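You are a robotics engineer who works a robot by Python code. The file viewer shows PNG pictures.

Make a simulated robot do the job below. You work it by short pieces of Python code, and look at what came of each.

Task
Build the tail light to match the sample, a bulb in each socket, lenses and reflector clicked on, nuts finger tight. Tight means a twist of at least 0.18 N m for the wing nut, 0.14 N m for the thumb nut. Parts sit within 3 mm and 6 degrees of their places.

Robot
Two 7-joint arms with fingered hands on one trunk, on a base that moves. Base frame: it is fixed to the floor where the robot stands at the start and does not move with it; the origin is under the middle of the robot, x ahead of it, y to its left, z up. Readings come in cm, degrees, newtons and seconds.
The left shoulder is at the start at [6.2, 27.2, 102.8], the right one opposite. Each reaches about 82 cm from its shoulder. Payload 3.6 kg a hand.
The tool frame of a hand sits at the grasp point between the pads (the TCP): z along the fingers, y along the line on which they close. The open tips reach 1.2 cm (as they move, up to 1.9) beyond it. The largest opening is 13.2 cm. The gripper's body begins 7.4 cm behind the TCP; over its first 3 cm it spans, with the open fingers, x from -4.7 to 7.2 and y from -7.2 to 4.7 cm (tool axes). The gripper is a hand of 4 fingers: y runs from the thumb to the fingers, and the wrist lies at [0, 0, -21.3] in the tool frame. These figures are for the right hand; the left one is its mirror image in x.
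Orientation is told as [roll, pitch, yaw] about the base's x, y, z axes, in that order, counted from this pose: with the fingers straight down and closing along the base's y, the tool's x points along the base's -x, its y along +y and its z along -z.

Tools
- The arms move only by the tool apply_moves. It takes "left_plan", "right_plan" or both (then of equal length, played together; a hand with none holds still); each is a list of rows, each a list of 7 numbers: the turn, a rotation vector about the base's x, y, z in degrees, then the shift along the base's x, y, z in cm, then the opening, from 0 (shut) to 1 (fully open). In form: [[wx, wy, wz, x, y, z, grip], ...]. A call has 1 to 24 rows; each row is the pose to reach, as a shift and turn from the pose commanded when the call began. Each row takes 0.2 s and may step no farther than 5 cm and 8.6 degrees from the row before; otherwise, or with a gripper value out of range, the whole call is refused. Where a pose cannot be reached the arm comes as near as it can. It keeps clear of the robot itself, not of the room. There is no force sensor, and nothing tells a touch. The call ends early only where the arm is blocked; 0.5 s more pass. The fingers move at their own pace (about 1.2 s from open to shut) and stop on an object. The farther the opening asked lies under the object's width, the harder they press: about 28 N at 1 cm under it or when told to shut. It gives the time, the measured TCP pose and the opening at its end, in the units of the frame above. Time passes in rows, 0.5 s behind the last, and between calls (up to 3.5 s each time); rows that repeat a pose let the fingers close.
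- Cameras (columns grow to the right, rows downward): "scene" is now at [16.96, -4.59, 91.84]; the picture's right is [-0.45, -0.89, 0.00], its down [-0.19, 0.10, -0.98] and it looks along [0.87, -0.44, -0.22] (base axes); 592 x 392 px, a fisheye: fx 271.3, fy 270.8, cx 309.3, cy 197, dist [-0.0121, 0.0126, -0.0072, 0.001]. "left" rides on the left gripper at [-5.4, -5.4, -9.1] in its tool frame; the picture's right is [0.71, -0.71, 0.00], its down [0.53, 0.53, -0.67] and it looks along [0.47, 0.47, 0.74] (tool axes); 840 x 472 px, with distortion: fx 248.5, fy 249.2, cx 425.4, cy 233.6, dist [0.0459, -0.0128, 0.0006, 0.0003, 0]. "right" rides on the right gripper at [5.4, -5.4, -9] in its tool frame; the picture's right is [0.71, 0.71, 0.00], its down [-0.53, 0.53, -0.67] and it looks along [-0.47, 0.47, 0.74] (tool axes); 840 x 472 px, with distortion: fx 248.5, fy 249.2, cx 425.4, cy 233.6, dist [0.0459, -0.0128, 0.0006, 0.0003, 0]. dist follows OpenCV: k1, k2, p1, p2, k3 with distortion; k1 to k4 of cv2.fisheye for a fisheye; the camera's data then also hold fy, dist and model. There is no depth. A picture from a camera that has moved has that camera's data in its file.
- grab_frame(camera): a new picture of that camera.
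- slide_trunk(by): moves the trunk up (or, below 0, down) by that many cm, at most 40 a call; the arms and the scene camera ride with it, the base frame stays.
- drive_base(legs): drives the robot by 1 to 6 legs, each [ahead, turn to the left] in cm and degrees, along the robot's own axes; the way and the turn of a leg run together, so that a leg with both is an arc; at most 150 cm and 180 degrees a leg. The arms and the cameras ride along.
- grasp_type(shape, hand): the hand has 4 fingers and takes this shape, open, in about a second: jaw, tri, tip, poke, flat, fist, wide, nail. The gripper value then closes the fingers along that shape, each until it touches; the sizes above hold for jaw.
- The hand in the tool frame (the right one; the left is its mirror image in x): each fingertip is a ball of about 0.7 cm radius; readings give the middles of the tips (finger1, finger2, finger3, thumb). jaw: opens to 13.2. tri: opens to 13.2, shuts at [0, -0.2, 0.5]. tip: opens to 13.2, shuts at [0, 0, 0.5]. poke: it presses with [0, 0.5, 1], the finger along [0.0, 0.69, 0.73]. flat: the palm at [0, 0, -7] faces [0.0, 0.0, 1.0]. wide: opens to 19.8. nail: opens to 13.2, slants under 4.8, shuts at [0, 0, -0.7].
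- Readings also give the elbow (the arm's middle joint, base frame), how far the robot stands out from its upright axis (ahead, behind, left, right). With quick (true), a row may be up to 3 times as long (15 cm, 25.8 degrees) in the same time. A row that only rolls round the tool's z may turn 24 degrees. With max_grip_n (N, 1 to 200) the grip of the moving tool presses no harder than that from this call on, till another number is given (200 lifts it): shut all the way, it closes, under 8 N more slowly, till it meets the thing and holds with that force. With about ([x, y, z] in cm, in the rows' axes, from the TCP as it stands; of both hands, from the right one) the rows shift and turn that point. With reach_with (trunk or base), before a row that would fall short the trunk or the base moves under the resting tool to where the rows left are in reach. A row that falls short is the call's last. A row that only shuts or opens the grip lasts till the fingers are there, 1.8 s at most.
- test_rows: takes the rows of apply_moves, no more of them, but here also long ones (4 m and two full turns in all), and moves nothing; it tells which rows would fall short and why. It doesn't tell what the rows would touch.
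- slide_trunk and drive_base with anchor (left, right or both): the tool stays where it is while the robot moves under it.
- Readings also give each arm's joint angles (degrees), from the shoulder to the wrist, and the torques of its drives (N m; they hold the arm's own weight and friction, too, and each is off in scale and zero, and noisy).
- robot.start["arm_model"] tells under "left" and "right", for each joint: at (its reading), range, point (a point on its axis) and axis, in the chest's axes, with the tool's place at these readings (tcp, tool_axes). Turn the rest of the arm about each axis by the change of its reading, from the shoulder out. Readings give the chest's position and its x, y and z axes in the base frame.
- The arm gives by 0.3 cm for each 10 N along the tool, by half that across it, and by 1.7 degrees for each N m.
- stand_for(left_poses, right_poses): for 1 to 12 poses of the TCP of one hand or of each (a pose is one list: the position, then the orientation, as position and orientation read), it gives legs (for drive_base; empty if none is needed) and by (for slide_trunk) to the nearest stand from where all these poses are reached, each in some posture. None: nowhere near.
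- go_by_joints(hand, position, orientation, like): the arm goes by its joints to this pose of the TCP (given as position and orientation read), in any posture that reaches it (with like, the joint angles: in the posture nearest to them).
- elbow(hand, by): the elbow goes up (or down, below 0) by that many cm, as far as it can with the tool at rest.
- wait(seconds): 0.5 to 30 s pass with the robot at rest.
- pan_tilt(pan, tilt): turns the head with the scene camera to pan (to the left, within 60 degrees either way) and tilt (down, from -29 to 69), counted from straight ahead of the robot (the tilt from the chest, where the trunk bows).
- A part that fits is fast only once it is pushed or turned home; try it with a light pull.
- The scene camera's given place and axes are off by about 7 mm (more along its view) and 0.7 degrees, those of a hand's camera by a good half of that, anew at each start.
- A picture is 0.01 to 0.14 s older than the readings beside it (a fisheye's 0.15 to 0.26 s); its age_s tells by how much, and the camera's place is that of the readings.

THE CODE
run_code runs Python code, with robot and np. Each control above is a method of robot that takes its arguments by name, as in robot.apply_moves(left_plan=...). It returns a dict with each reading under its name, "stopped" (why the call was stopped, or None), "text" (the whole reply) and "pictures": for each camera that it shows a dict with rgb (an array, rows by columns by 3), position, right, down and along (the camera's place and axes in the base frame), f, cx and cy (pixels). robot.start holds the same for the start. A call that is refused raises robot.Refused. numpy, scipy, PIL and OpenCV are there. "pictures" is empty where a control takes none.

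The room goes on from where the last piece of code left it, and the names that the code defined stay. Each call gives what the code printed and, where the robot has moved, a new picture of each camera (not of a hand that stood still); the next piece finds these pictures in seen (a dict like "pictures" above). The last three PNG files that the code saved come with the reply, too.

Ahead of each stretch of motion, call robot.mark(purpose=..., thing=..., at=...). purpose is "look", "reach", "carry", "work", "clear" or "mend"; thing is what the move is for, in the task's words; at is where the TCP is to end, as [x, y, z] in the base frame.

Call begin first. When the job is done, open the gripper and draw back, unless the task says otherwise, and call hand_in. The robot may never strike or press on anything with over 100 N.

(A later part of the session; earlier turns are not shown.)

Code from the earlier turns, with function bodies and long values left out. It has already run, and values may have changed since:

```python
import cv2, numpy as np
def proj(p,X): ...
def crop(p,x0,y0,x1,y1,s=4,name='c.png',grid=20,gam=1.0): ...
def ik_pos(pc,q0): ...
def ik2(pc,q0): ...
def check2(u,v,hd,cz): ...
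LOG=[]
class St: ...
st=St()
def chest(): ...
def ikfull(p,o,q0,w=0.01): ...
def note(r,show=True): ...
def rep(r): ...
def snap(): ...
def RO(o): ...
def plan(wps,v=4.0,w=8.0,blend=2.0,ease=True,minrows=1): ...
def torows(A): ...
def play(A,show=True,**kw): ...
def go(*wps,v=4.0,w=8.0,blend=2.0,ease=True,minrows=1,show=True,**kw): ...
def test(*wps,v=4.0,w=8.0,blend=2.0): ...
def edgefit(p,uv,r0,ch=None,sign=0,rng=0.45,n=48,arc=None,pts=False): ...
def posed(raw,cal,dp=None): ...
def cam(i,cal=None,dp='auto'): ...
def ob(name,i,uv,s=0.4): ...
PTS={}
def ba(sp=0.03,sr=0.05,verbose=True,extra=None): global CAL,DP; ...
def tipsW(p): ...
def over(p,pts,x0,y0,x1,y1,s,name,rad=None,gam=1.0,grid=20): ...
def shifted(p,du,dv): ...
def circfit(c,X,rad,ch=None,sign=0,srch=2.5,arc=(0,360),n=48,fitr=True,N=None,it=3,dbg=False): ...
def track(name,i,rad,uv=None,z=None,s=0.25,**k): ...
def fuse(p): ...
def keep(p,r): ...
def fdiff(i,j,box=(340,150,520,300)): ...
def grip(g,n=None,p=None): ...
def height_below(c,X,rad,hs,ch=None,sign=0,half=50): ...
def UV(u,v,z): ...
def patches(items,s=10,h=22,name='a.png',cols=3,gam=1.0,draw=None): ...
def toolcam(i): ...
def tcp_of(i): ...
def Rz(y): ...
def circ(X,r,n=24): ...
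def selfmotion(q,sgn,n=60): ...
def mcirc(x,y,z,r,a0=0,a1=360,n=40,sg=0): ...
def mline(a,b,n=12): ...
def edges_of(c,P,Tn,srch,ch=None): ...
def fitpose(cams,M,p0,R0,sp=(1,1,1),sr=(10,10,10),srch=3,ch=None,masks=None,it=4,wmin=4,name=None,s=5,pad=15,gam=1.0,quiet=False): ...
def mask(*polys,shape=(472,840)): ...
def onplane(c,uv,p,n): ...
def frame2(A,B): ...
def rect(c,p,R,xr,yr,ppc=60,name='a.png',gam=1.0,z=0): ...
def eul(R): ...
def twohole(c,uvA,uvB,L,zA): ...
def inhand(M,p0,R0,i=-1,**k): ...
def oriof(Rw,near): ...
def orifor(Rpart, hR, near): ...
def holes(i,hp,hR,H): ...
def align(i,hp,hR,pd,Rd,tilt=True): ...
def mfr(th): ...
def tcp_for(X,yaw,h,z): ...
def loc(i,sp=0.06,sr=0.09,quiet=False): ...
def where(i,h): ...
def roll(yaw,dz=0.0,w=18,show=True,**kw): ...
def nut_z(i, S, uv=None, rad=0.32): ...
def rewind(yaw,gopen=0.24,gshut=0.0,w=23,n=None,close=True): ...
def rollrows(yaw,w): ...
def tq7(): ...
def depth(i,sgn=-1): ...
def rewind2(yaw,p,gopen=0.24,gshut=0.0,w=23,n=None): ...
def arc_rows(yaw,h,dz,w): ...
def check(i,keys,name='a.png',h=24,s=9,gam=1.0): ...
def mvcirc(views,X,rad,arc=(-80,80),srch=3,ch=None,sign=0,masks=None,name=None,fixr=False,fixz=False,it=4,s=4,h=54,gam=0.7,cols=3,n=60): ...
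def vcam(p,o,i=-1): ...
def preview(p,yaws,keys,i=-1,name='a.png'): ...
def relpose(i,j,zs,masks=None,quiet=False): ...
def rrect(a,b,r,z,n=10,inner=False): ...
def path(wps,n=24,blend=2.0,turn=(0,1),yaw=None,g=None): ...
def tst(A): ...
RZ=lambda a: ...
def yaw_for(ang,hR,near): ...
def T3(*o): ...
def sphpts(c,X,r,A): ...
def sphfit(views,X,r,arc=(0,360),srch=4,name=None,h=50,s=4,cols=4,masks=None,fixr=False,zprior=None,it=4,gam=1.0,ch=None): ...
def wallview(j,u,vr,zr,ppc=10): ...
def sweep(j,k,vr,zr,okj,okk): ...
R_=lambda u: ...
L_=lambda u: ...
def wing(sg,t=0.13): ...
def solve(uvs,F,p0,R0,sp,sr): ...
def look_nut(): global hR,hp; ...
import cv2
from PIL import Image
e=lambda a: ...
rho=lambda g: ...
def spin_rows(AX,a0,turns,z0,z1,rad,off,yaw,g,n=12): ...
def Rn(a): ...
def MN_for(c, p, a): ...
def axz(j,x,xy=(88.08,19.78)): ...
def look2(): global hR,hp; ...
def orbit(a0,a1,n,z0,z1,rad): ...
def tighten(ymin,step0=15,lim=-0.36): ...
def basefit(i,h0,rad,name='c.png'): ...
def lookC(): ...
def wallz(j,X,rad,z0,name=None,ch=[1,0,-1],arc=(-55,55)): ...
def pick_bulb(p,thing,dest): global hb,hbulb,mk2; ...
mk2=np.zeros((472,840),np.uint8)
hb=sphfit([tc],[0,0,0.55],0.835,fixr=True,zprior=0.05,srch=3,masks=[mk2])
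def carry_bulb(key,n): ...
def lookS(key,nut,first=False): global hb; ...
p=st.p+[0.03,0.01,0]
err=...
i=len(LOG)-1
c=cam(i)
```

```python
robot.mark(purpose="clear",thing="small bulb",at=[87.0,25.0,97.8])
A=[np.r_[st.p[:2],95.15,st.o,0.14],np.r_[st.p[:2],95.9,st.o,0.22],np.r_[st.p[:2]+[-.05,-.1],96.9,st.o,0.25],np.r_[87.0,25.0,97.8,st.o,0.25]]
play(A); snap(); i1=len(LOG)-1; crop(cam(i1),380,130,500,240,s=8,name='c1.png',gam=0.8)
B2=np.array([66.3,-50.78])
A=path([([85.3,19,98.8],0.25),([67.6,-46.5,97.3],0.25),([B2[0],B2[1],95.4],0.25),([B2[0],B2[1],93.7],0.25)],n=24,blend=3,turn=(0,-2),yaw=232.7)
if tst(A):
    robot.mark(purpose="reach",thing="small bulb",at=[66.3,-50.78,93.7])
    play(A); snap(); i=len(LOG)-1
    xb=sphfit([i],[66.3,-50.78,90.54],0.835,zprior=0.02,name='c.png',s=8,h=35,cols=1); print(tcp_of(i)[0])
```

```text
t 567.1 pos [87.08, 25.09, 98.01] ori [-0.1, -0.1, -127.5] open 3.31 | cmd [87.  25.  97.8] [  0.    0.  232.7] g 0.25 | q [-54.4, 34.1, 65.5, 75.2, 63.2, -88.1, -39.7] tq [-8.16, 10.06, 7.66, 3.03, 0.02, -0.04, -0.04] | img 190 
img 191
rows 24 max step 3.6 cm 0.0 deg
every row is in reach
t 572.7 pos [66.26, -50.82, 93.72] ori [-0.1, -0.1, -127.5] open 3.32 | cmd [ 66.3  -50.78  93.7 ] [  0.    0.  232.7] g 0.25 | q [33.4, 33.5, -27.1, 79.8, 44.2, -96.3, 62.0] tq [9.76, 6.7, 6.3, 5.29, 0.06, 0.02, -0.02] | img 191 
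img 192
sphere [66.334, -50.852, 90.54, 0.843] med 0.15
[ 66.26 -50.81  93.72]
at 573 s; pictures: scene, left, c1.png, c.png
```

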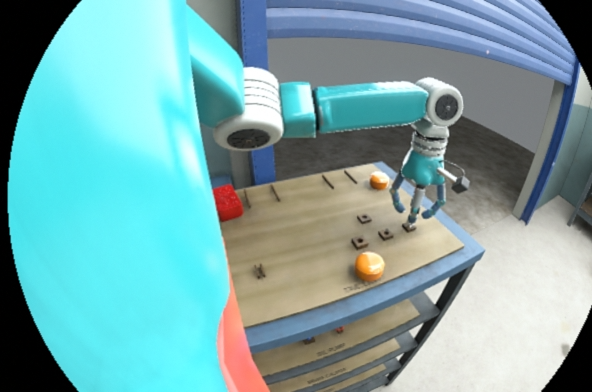

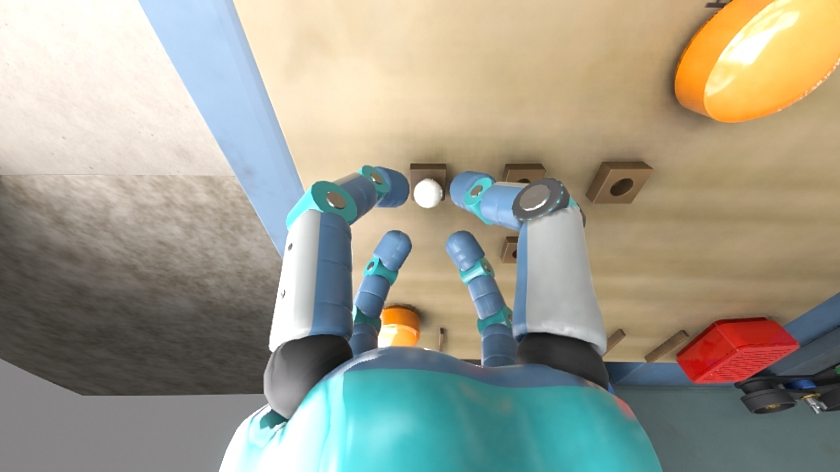

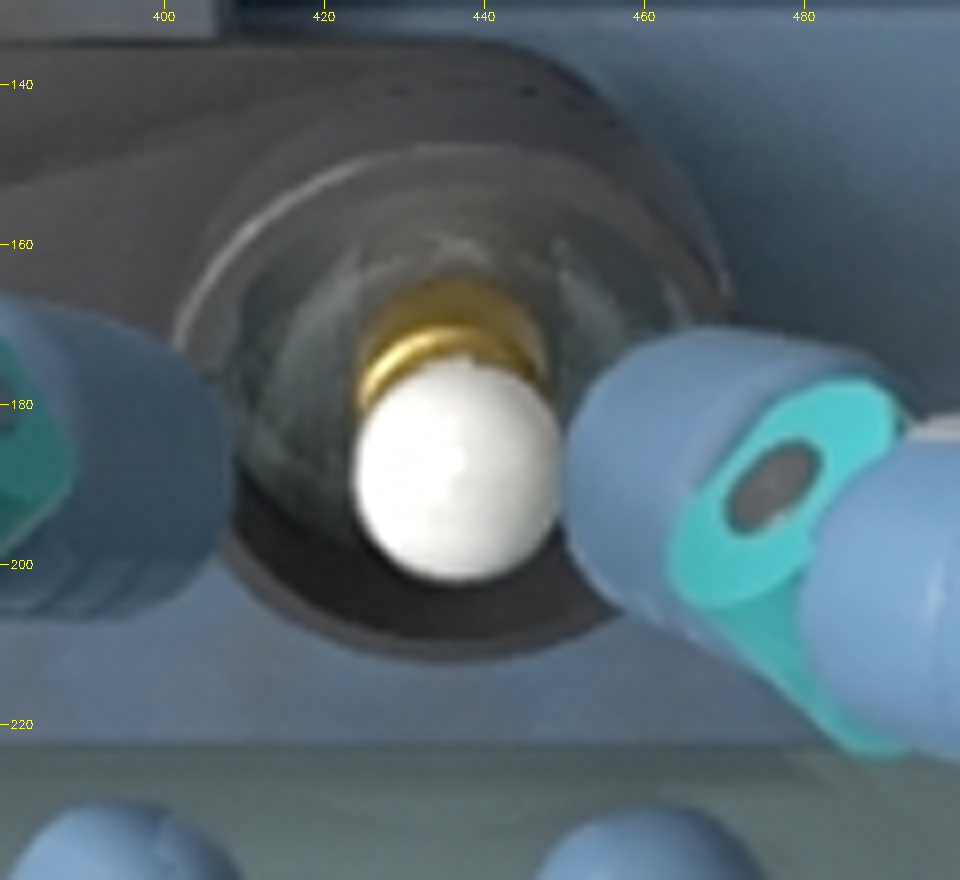

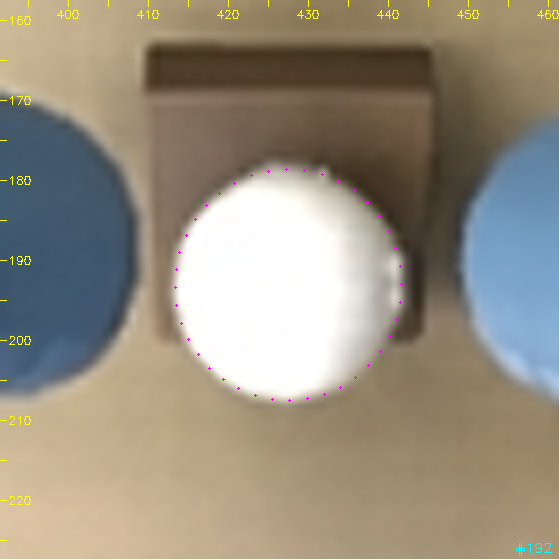

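```python
def pick_bulb2(p,thing,dest):
    global hb
    robot.mark(purpose="reach",thing=thing,at=list(np.round(p,2)))
    go((p,None,0.2),v=0.9)
    snap(); i=len(LOG)-1; hz=tcp_of(i)[0][2]-90.54
    hb=sphfit([toolcam(i)],[0,0,hz],0.835,fixr=True,zprior=0.02,srch=3)
    if np.linalg.norm(hb[:2]-[-0.05,0])>0.2: print('off centre'); return None
    r=play([np.r_[st.p,st.o,0.09]]*2,max_grip_n=8); print(r['left_fingertips'])
    robot.mark(purpose="carry",thing=thing,at=dest)
    r=play([np.r_[st.p+[0,0,z],st.o,0.09] for z in (0.3,0.8,1.5,2.5,3.5)]); print(r['left_fingertips'])
    snap(); i=len(LOG)-1; crop(cam(i),380,160,480,260,s=9,name='c0.png'); return i
i=pick_bulb2([66.32,-50.83,90.88],"small bulb",[91.25,-1.9,96.1])
if i is not None:
    hb=sphfit([toolcam(i)],hb[:3],0.835,fixr=True,zprior=0.02,srch=3,masks=[mk2]); hbulb=hb[:3]+[0,0,1.7]
    if np.linalg.norm(hb[:2])<0.25:
        i=carry_bulb('soR',19); err=lookS('soR','nR',True)
```

```text
t 574.0 pos [66.2, -50.94, 90.88] ori [-0.1, 0.0, -127.5] open 2.63 | cmd [ 66.32 -50.83  90.88] [  0.    0.  232.7] g 0.2 | q [32.6, 32.0, -28.2, 75.6, 42.7, -92.3, 60.4] tq [9.79, 5.8, 5.9, 5.14, -0.03, 0.1, -0.03] | img 192 
img 193
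sphere [-0.043, 0.015, 0.354, 0.836] med 0.20
t 575.2 pos [66.23, -50.92, 90.9] ori [-0.1, -0.1, -127.5] open 1.61 | cmd [ 66.32 -50.83  90.88] [  0.    0.  232.7] g 0.09 | q [32.6, 32.0, -28.2, 75.7, 42.7, -92.3, 60.4] tq [10.2, 6.13, 5.99, 5.07, 0.0, 0.05, -0.03] | img 193 
[[-1.16, -0.04, 0.41], [-0.02, 1.33, 0.39], [1.25, 0.05, 0.4], [-0.01, -1.18, 0.4]]
t 576.6 pos [66.29, -50.74, 94.54] ori [-0.1, -0.1, -127.5] open 1.6 | cmd [ 66.32 -50.83  94.38] [  0.    0.  232.7] g 0.09 | q [33.5, 33.8, -26.5, 80.8, 44.4, -97.5, 62.2] tq [9.99, 6.45, 6.37, 4.65, 0.06, 0.06, -0.04] | img 193 
[[-1.16, -0.04, 0.41], [-0.02, 1.33, 0.39], [1.25, 0.05, 0.4], [-0.01, -1.18, 0.4]]
img 194
sphere [0.085, 0.134, 0.354, 0.835] med 0.05
[91.08 -1.9  96.03]
rows 19 max step 3.3 cm 0.0 deg
every row is in reach
t 580.9 pos [90.96, -1.74, 96.09] ori [-0.1, -0.1, -127.5] open 1.46 | cmd [91.08 -1.9  96.03] [  0.    0.  232.7] g 0.09 | q [-48.4, 59.2, 31.6, 93.3, 72.8, -75.2, 8.7] tq [-3.43, 10.79, 8.65, 2.48, -0.06, 0.02, 0.02] | img 194 
[[-1.2, 0.06, 0.48], [0.0, 1.16, 0.43], [1.25, 0.05, 0.4], [0.04, -1.14, 0.48]]
img 195
nR 195 [601.8   76.69] [84.45  5.44 91.92] r 0.336 e 0.11
circle [91.219, -1.902, 92.872, 0.48] med 0.11
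loc 195 [-0.01 -0.05 -0.    0.03 -0.01 -0.  ] res [0.  0.2] tcp [91.   -1.8  96.08]
circle [91.222, -1.915, 91.922, 0.78] med 0.07
sphere [0.085, 0.111, 0.354, 0.835] med 0.02
base [91.13 -1.81 94.02] err [ 0.1  -0.11 -1.15]
at 581 s; pictures: scene, left, c0.png, c.png
```

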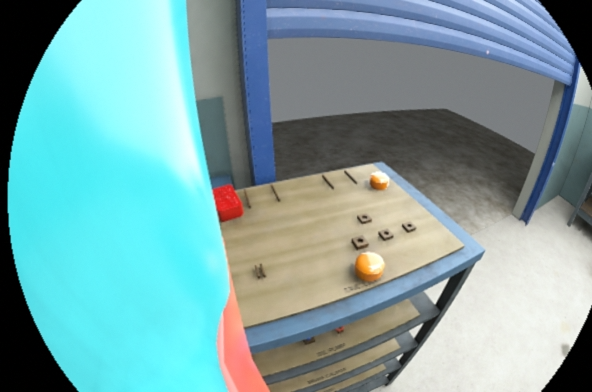

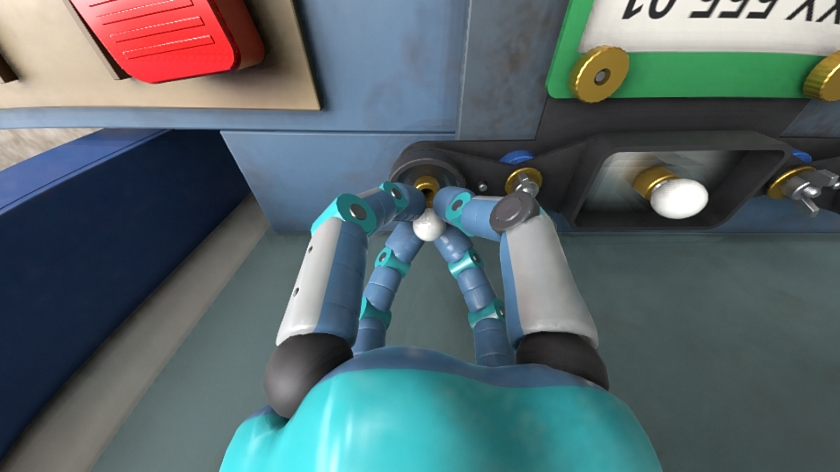

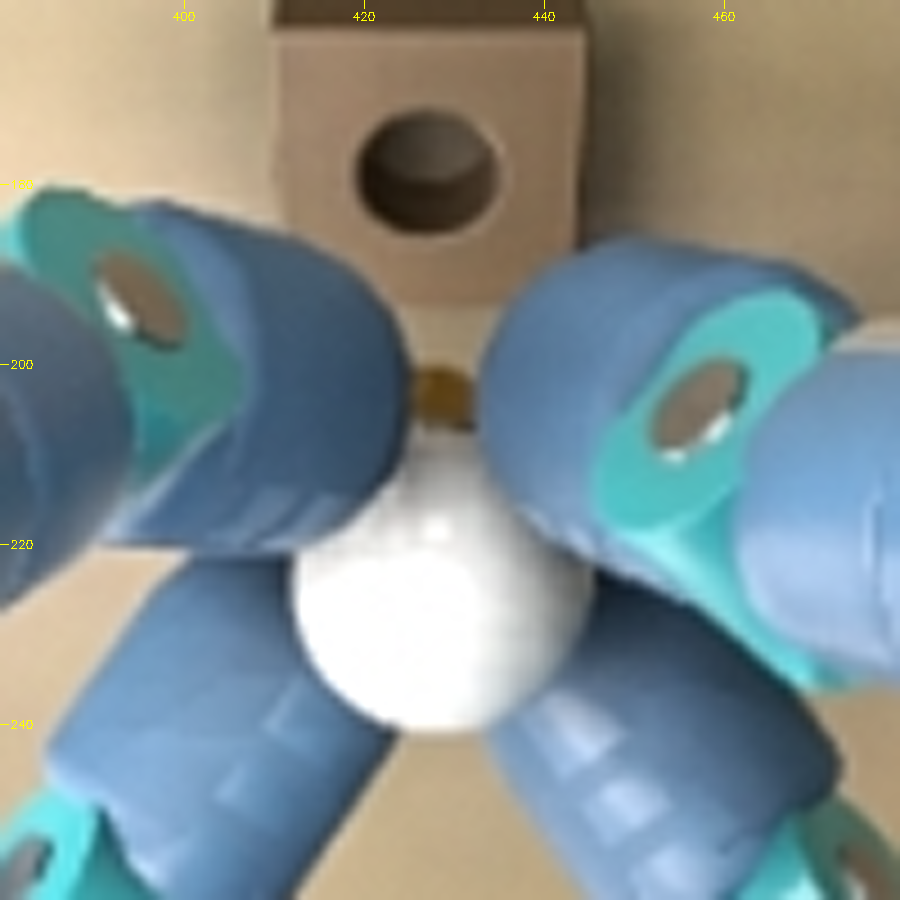

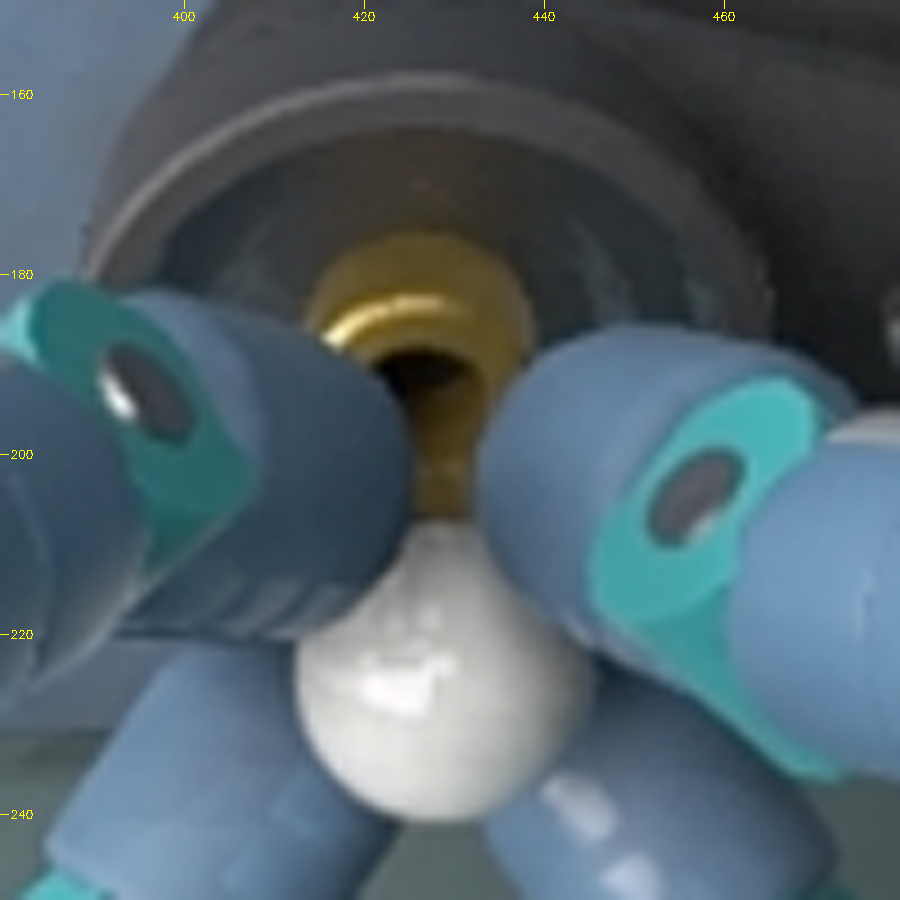

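```python
for j in (186,187,189,193,194,195):
    tc=toolcam(j); m_=mk2 if j not in (186,193) else None
    x=sphfit([tc],[-0.04,0,0.5 if j<190 else (0.35 if j==193 else 0.15)],0.835,fixr=True,zprior=100,srch=3,masks=[m_]) 
    u=proj(tc,x[:3])[0]; zs=np.linspace(-0.5,1,151); d=[np.linalg.norm(proj(tc,[-0.045,0,z])[0]-u) for z in zs]; print(j,'on-axis z',zs[np.argmin(d)].round(2),round(min(d),2))
tc=toolcam(194)
for z in (1.6,1.7,1.8,1.9): print(z,proj(tc,np.array([-0.045,0,z])+0.4*np.array([-.707,-.707,0])).round(1))
```

```text
sphere [0.003, -0.033, 0.509, 0.835] med 0.10
186 on-axis z 0.49 1.12
sphere [0.172, 0.218, 0.882, 0.835] med 0.00
187 on-axis z 0.5 0.15
sphere [0.955, 1.086, 2.222, 0.835] med 0.00
189 on-axis z 0.39 1.56
sphere [-0.095, -0.035, 0.272, 0.835] med 0.20
193 on-axis z 0.35 0.19
sphere [0.085, 0.134, 0.355, 0.835] med 0.01
194 on-axis z 0.13 0.13
sphere [0.607, 0.683, 1.178, 0.835] med 0.02
195 on-axis z 0.05 0.77
1.6 [[428.1 201.1]]
1.7 [[428.1 200. ]]
1.8 [[428.1 199. ]]
1.9 [[428.1 197.9]]
at 581 s; pictures: none, as the robot has not moved
```

```python
hbulb=np.array([0.043,0.088,1.83])
def lookS2(key,nut):
    i=len(LOG)-1
    track(nut,i,0.33,sign=1,srch=5,ch=[1,0,0],s=0.6); loc(i,quiet=True); c=cam(i)
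    x=mvcirc([i],PTS[key+'f'],0.78,arc=(-50,50),srch=3,sign=-1,ch=[1,0,-1],fixz=True,fixr=True,n=120); ob(key+'f',i,proj(c,x[:3])[0],0.25); loc(i)
    tc=toolcam(i); x=sphfit([tc],[-0.04,0,hzg],0.835,fixr=True,zprior=0.02,srch=4,masks=[mk2])
    b=where(i,hbulb); print('base',b,'err',PTS[key]-b,'glass',where(i,x[:3])); crop(cam(i),380,150,480,250,s=9,name='c.png',gam=0.8); print(st.r['left_fingertips']); return PTS[key]-b
hzg=0.13
err=PTS['soR']-where(195,hbulb); print(err)
go((st.p+[err[0]*0.8,err[1]*0.8,err[2]+0.14],None,None),v=0.8); snap(); err=lookS2('soR','nR')
```

```text
[ 0.15 -0.09 -1.37]
t 582.0 pos [91.13, -1.8, 94.79] ori [-0.1, -0.1, -127.5] open 1.56 | cmd [91.19 -1.98 94.79] [  0.    0.  232.7] g 0.09 | q [-46.7, 58.7, 29.6, 91.7, 71.8, -74.2, 8.2] tq [-3.21, 10.77, 8.55, 2.51, 0.01, 0.03, -0.02] | img 195 
img 196
nR 196 [619.99  79.53] [84.46  5.39 91.92] r 0.334 e 0.10
circle [91.176, -1.904, 91.922, 0.78] med 0.08
loc 196 [-0.01 -0.03  0.03  0.02  0.01 -0.03] res [0.4 0.1] tcp [91.12 -1.84 94.83]
sphere [-0.039, -0.001, 0.13, 0.835] med 0.02
base [91.21 -1.87 93.  ] err [ 0.03 -0.05 -0.12] glass [91.09 -1.87 94.7 ]
[[-1.21, 0.08, 0.44], [0.0, 1.16, 0.43], [1.25, 0.05, 0.4], [-0.02, -1.17, 0.43]]
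at 582 s; pictures: scene, left, c.png
```

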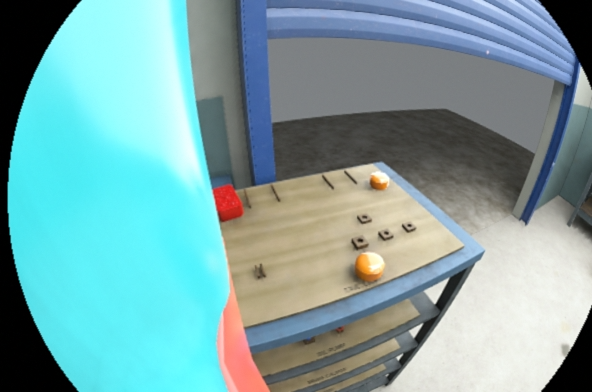

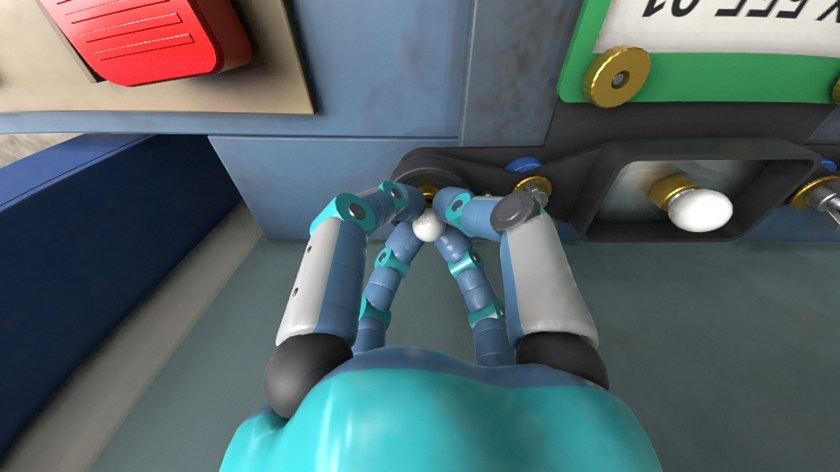

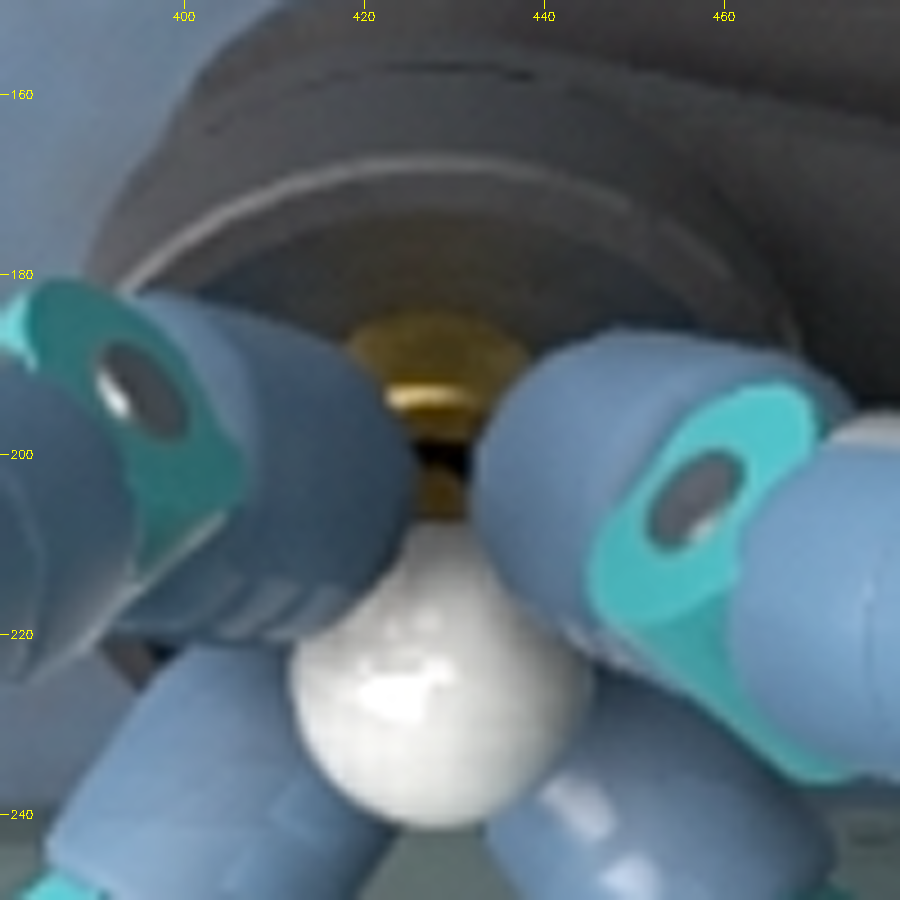

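```python
p=st.p+[-0.03,-0.03,0]
r=play([np.r_[p[:2],z,st.o,st.g] for z in (94.72,94.63,94.53,94.42,94.32)]); snap(); err=lookS2('soR','nR')
```

```text
t 583.5 pos [91.15, -1.9, 94.38] ori [-0.1, -0.1, -127.5] open 1.33 | cmd [91.16 -2.01 94.32] [  0.    0.  232.7] g 0.09 | q [-46.2, 58.6, 28.9, 91.0, 71.5, -73.8, 8.0] tq [-2.76, 10.35, 8.14, 2.13, 0.0, 0.05, -0.03] | img 196 
img 197
nR 197 [627.08  79.52] [84.42  5.26 91.92] r 0.335 e 0.08
circle [91.184, -1.93, 91.922, 0.78] med 0.14
loc 197 [ 0.02  0.06  0.06 -0.03  0.03 -0.04] res [0.3 0.1] tcp [91.19 -1.87 94.44]
sphere [0.313, 0.333, 0.132, 0.834] med 0.11
base [91.28 -1.89 92.61] err [-0.04 -0.03  0.26] glass [91.64 -1.82 94.31]
[[-0.96, -0.03, 0.2], [-0.02, 0.87, 0.2], [0.78, 0.02, 0.27], [0.02, -0.83, 0.3]]
at 583 s; pictures: scene, left, c.png
```

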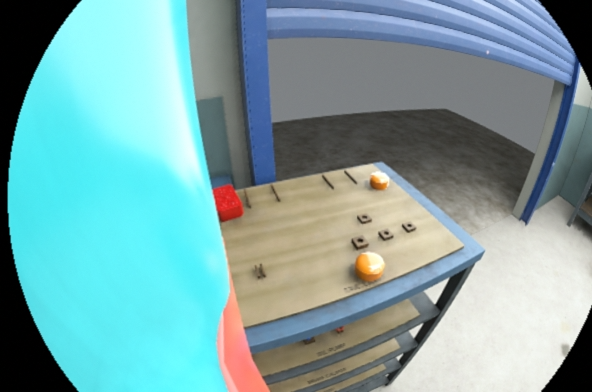

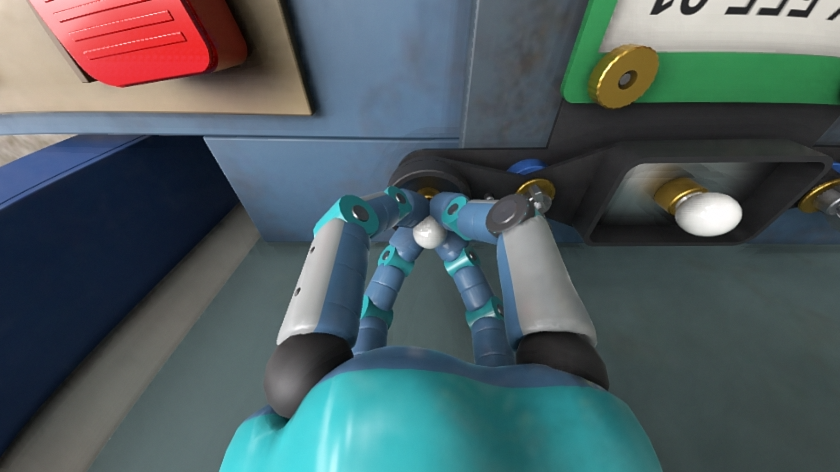

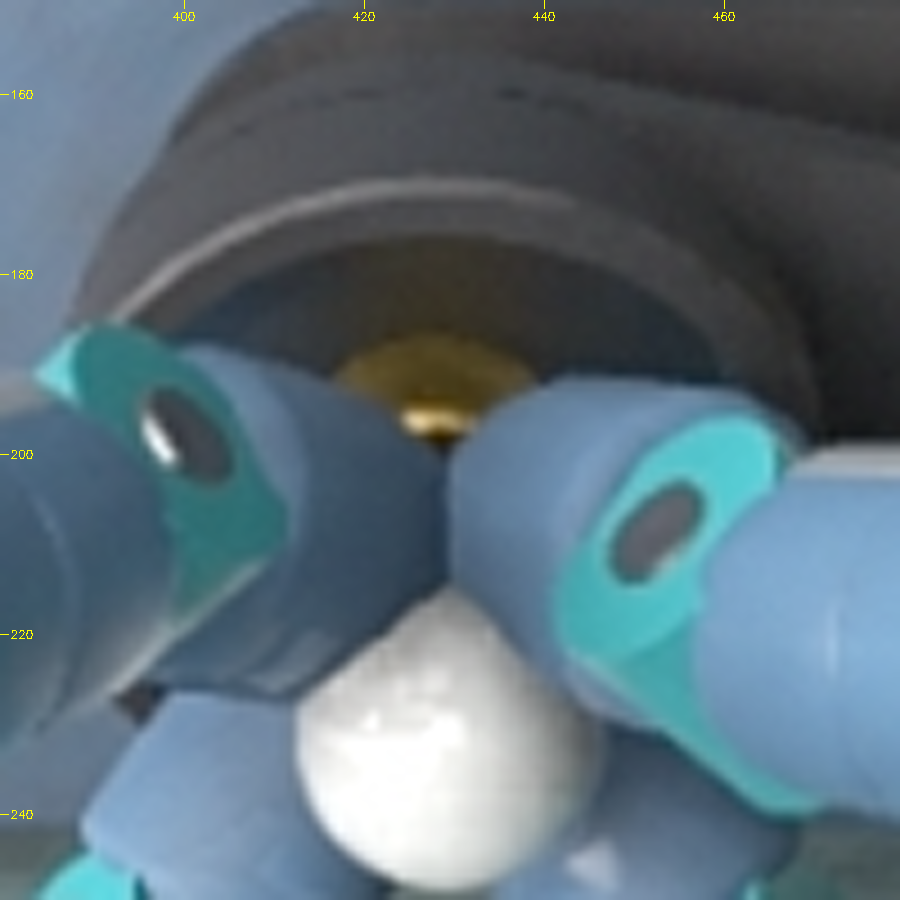

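```python
hzg=-0.38; mk2[:]=0; mk2[:229,:]=1
def onaxis(j):
    tc=toolcam(j); x=sphfit([tc],[-0.05,0,hzg],0.835,fixr=True,zprior=0.02,srch=5,masks=[mk2]); u=proj(tc,x[:3])[0]
    zs=np.linspace(-1.2,1,221); d=[np.linalg.norm(proj(tc,[-0.05,0,z])[0]-u) for z in zs]; z=zs[np.argmin(d)]; print(j,'on-axis z %.2f'%z,'side %.1f px'%(u[0]-proj(tc,[-0.05,0,z])[0][0]),'glass height %.2f'%(tcp_of(j)[0][2]-z)); return z
onaxis(197)
p=st.p+[0.06,0,0]
r=play([np.r_[p[:2],z,st.o,st.g] for z in (94.22,94.1,93.98,93.87)]); snap(); hbulb=np.array([-0.05,0,hzg+1.7]); err=lookS2('soR','nR'); onaxis(len(LOG)-1)
```

```text
sphere [-0.021, -0.046, -0.38, 0.835] med 0.02
197 on-axis z -0.37 side 1.1 px glass height 94.81
t 584.8 pos [91.22, -1.92, 93.97] ori [-0.1, -0.1, -127.5] open 1.22 | cmd [91.22 -2.01 93.87] [  0.    0.  232.7] g 0.09 | q [-45.4, 58.4, 28.1, 90.3, 71.1, -73.4, 7.7] tq [-2.93, 10.8, 8.32, 2.39, 0.02, -0.01, -0.01] | img 197 
img 198
nR 198 [637.38  81.38] [84.43  5.37 91.92] r 0.335 e 0.10
circle [91.193, -1.945, 91.922, 0.78] med 0.08
loc 198 [ 0.01  0.02  0.    0.01  0.02 -0.05] res [0.5 0.1] tcp [91.23 -1.94 93.94]
sphere [0.029, -0.042, -0.38, 0.835] med 0.01
base [91.19 -1.98 92.62] err [0.04 0.06 0.26] glass [91.21 -1.89 94.32]
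[[-0.7, 0.05, 0.15], [-0.07, 0.65, 0.14], [0.77, -0.03, 0.1], [-0.02, -0.73, 0.31]]
sphere [0.028, -0.043, -0.38, 0.835] med 0.04
198 on-axis z -0.41 side 1.7 px glass height 94.35
at 585 s; pictures: scene, left, c.png
```

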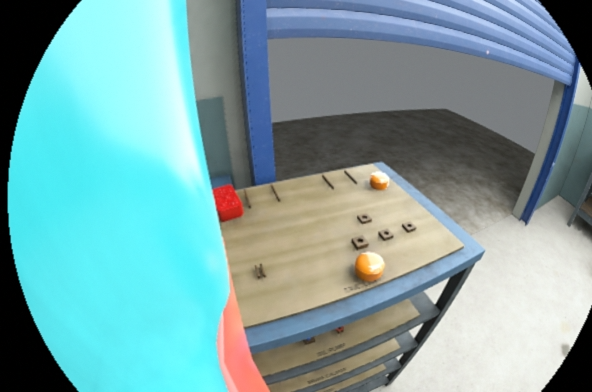

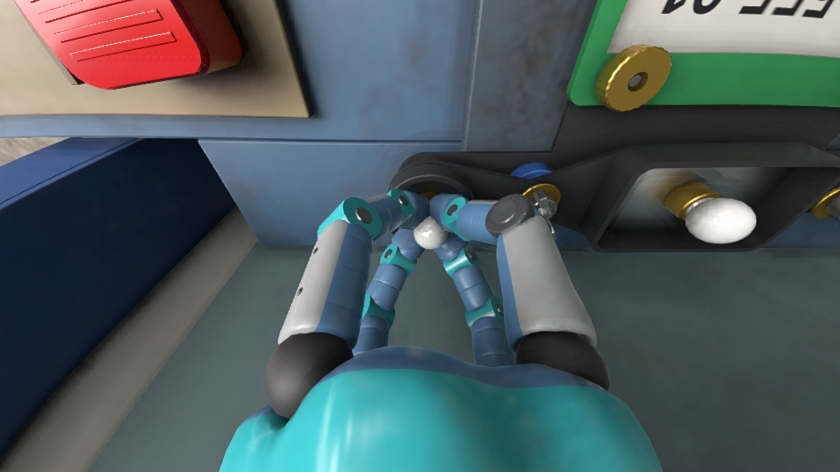

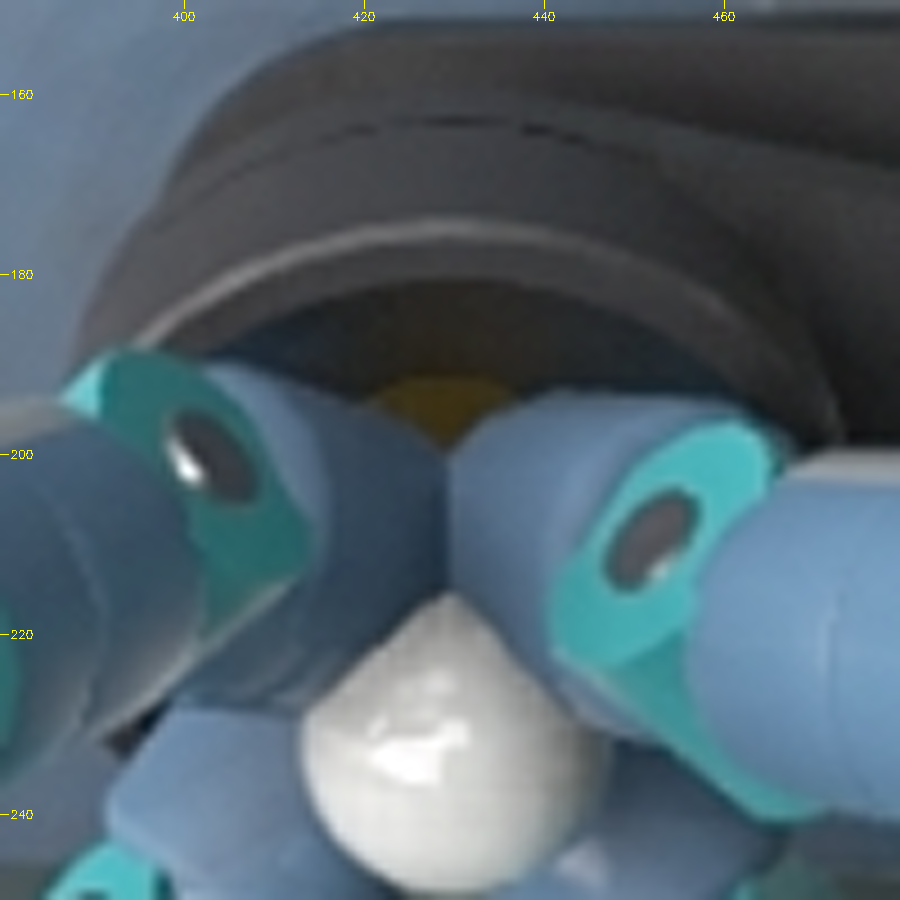

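```python
p=st.p.copy()
robot.mark(purpose="clear",thing="small bulb",at=[91.1,-2.1,96.3])
A=[np.r_[p[:2],93.76,st.o,st.g],np.r_[p[:2],93.76,st.o,st.g],np.r_[p[:2],93.76,st.o,0.145],np.r_[p[:2],94.15,st.o,0.2],np.r_[p[:2],95.2,st.o,0.24],np.r_[p[:2]+[-.05,-.05],96.3,st.o,0.26]]
r=play(A[:1]+A[2:]); snap(); i=len(LOG)-1; crop(cam(i),370,140,490,250,s=8,name='c.png',gam=0.8)
def bulbz(j,key,rg,rs,fl):
    c=cam(j); x=sphfit([j],np.r_[PTS[key][:2],fl+(1.7 if rg<1 else 2.11)],rg,zprior=0.02,srch=4)
    xo=mvcirc([j],np.r_[PTS[key][:2],fl],rs,arc=(-60,60),srch=3,sign=-1,ch=[1,0,-1],fixz=True,fixr=True,n=120)
    u=proj(c,x[:3])[0]; zs=np.linspace(93,94.7,171); d=[np.linalg.norm(proj(c,[xo[0],xo[1],z])[0]-u) for z in zs]; print(j,key,'glass over floor %.2f'%(zs[np.argmin(d)]-fl),'miss %.1f px'%min(d))
bulbz(191,'soL',0.835,0.78,91.91); bulbz(i,'soR',0.835,0.78,91.92)
for j in (195,196,197,198,i): bulbz(j,'soC',1.086,0.88,91.43)
```

```text
t 587.1 pos [91.16, -1.98, 96.46] ori [-0.1, -0.1, -127.5] open 3.5 | cmd [91.17 -2.06 96.3 ] [  0.    0.  232.7] g 0.26 | q [-48.2, 59.5, 31.9, 93.3, 73.0, -75.7, 8.8] tq [-3.46, 10.9, 8.62, 2.42, 0.11, -0.07, 0.0] | img 198 
img 199
sphere [87.438, 25.681, 93.61, 0.849] med 0.11
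circle [87.404, 25.655, 91.91, 0.78] med 0.02
191 soL glass over floor 1.76 miss 0.3 px
sphere [91.178, -1.942, 93.62, 0.85] med 0.09
circle [91.171, -1.958, 91.92, 0.78] med 0.08
199 soR glass over floor 1.71 miss 0.3 px
sphere [89.222, 12.005, 93.54, 1.098] med 0.10
circle [89.23, 11.886, 91.43, 0.88] med 0.11
195 soC glass over floor 2.21 miss 1.2 px
sphere [89.234, 12.006, 93.54, 1.101] med 0.10
circle [89.234, 11.891, 91.43, 0.88] med 0.13
196 soC glass over floor 2.20 miss 1.0 px
sphere [89.244, 12.04, 93.54, 1.102] med 0.09
circle [89.24, 11.915, 91.43, 0.88] med 0.16
197 soC glass over floor 2.21 miss 1.0 px
sphere [89.275, 12.153, 93.54, 1.108] med 0.10
circle [89.228, 12.04, 91.43, 0.88] med 0.16
198 soC glass over floor 2.18 miss 0.1 px
sphere [89.225, 12.064, 93.54, 1.105] med 0.07
circle [89.21, 11.971, 91.43, 0.88] med 0.09
199 soC glass over floor 2.19 miss 0.4 px
at 588 s; pictures: scene, left, c.png
```

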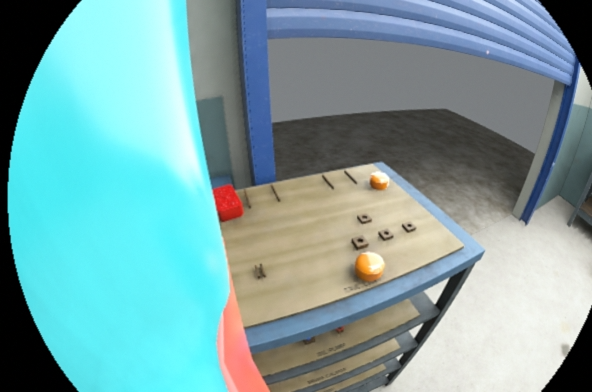

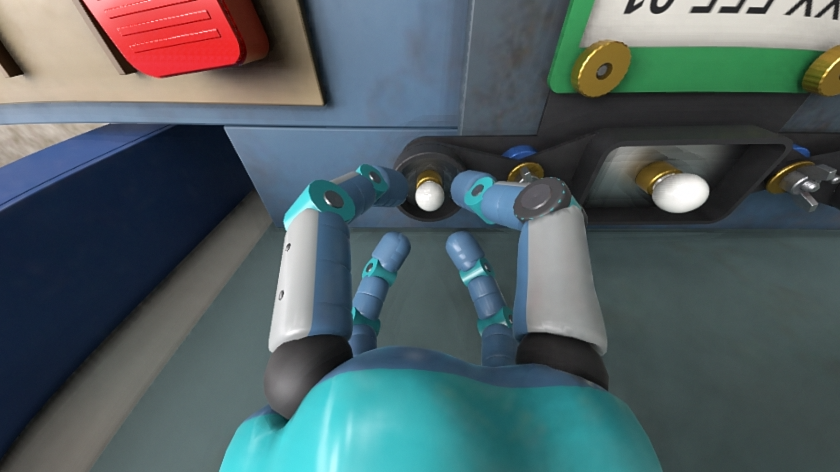

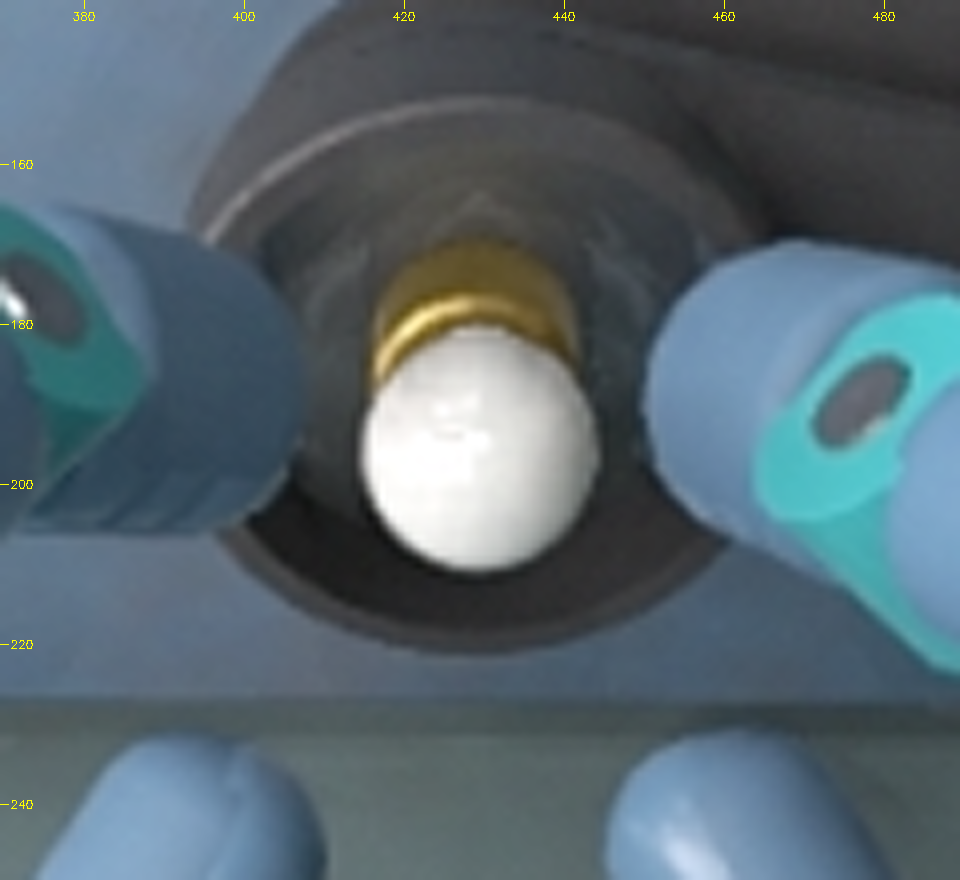

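```python
def views_of(X,lo=0,maxd=40,margin=25):
    out=[]
    for j in range(lo,len(LOG)):
        c=cam(j); d=np.array(X)-c['position']; dist=np.linalg.norm(d)
        if dist>maxd or d@c['along']/dist<0.42: continue
        u=proj(c,X)[0]
        if margin<u[0]<840-margin and 5<u[1]<340 and not (265<u[0]<360 and u[1]>200) and not (510<u[0]<610 and u[1]>200): out.append((round(dist,1),j,u.round().astype(int).tolist(),round(np.degrees(np.arctan2(-d[1],-d[0])))))
    return sorted(out)
vs=views_of([84,-14.5,90.5]); print(vs[:30])
sel=[v for v in vs][:12]
ims=[]
for d_,j,u,a in sel:
    im=np.pad(cam(j)['rgb'],((120,120),(120,120),(0,0)))[u[1]+20:u[1]+220,u[0]:u[0]+240]; im=cv2.resize(im,None,fx=2,fy=2,interpolation=cv2.INTER_CUBIC).copy(); cv2.putText(im,str(j),(5,20),0,0.7,(255,255,0),2); ims.append(im)
Image.fromarray(np.vstack([np.hstack(ims[k:k+4]) for k in (0,4,8)])).save('d.png')
```

```text
[(np.float64(16.9), 54, [706, 197], -156), (np.float64(16.9), 55, [704, 197], -156), (np.float64(17.8), 56, [678, 180], -155), (np.float64(18.4), 53, [660, 170], -156), (np.float64(22.9), 28, [649, 151], 155), (np.float64(25.3), 30, [614, 338], 172), (np.float64(25.4), 45, [427, 336], 172), (np.float64(25.4), 46, [427, 336], 172), (np.float64(25.4), 47, [427, 336], 172), (np.float64(25.8), 42, [427, 329], 167), (np.float64(26.0), 41, [368, 260], 171), (np.float64(26.4), 137, [778, 287], -156), (np.float64(26.4), 138, [777, 288], -156), (np.float64(26.6), 34, [614, 331], 169), (np.float64(27.3), 86, [223, 317], 104), (np.float64(27.3), 139, [746, 262], -156), (np.float64(27.9), 83, [616, 321], 74), (np.float64(27.9), 84, [618, 322], 74), (np.float64(28.0), 82, [617, 320], 74), (np.float64(30.1), 127, [386, 337], 76), (np.float64(32.0), 9, [59, 111], 110), (np.float64(33.2), 18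, [788, 250], -92), (np.float64(36.2), 8, [798, 276], -111), (np.float64(36.5), 2, [784, 267], -111), (np.float64(36.5), 133, [641, 337], -144), (np.float64(36.5), 134, [641, 337], -144), (np.float64(36.6), 3, [785, 268], -111), (np.float64(36.9), 1, [805, 261], -109)]
at 588 s; pictures: d.png
```

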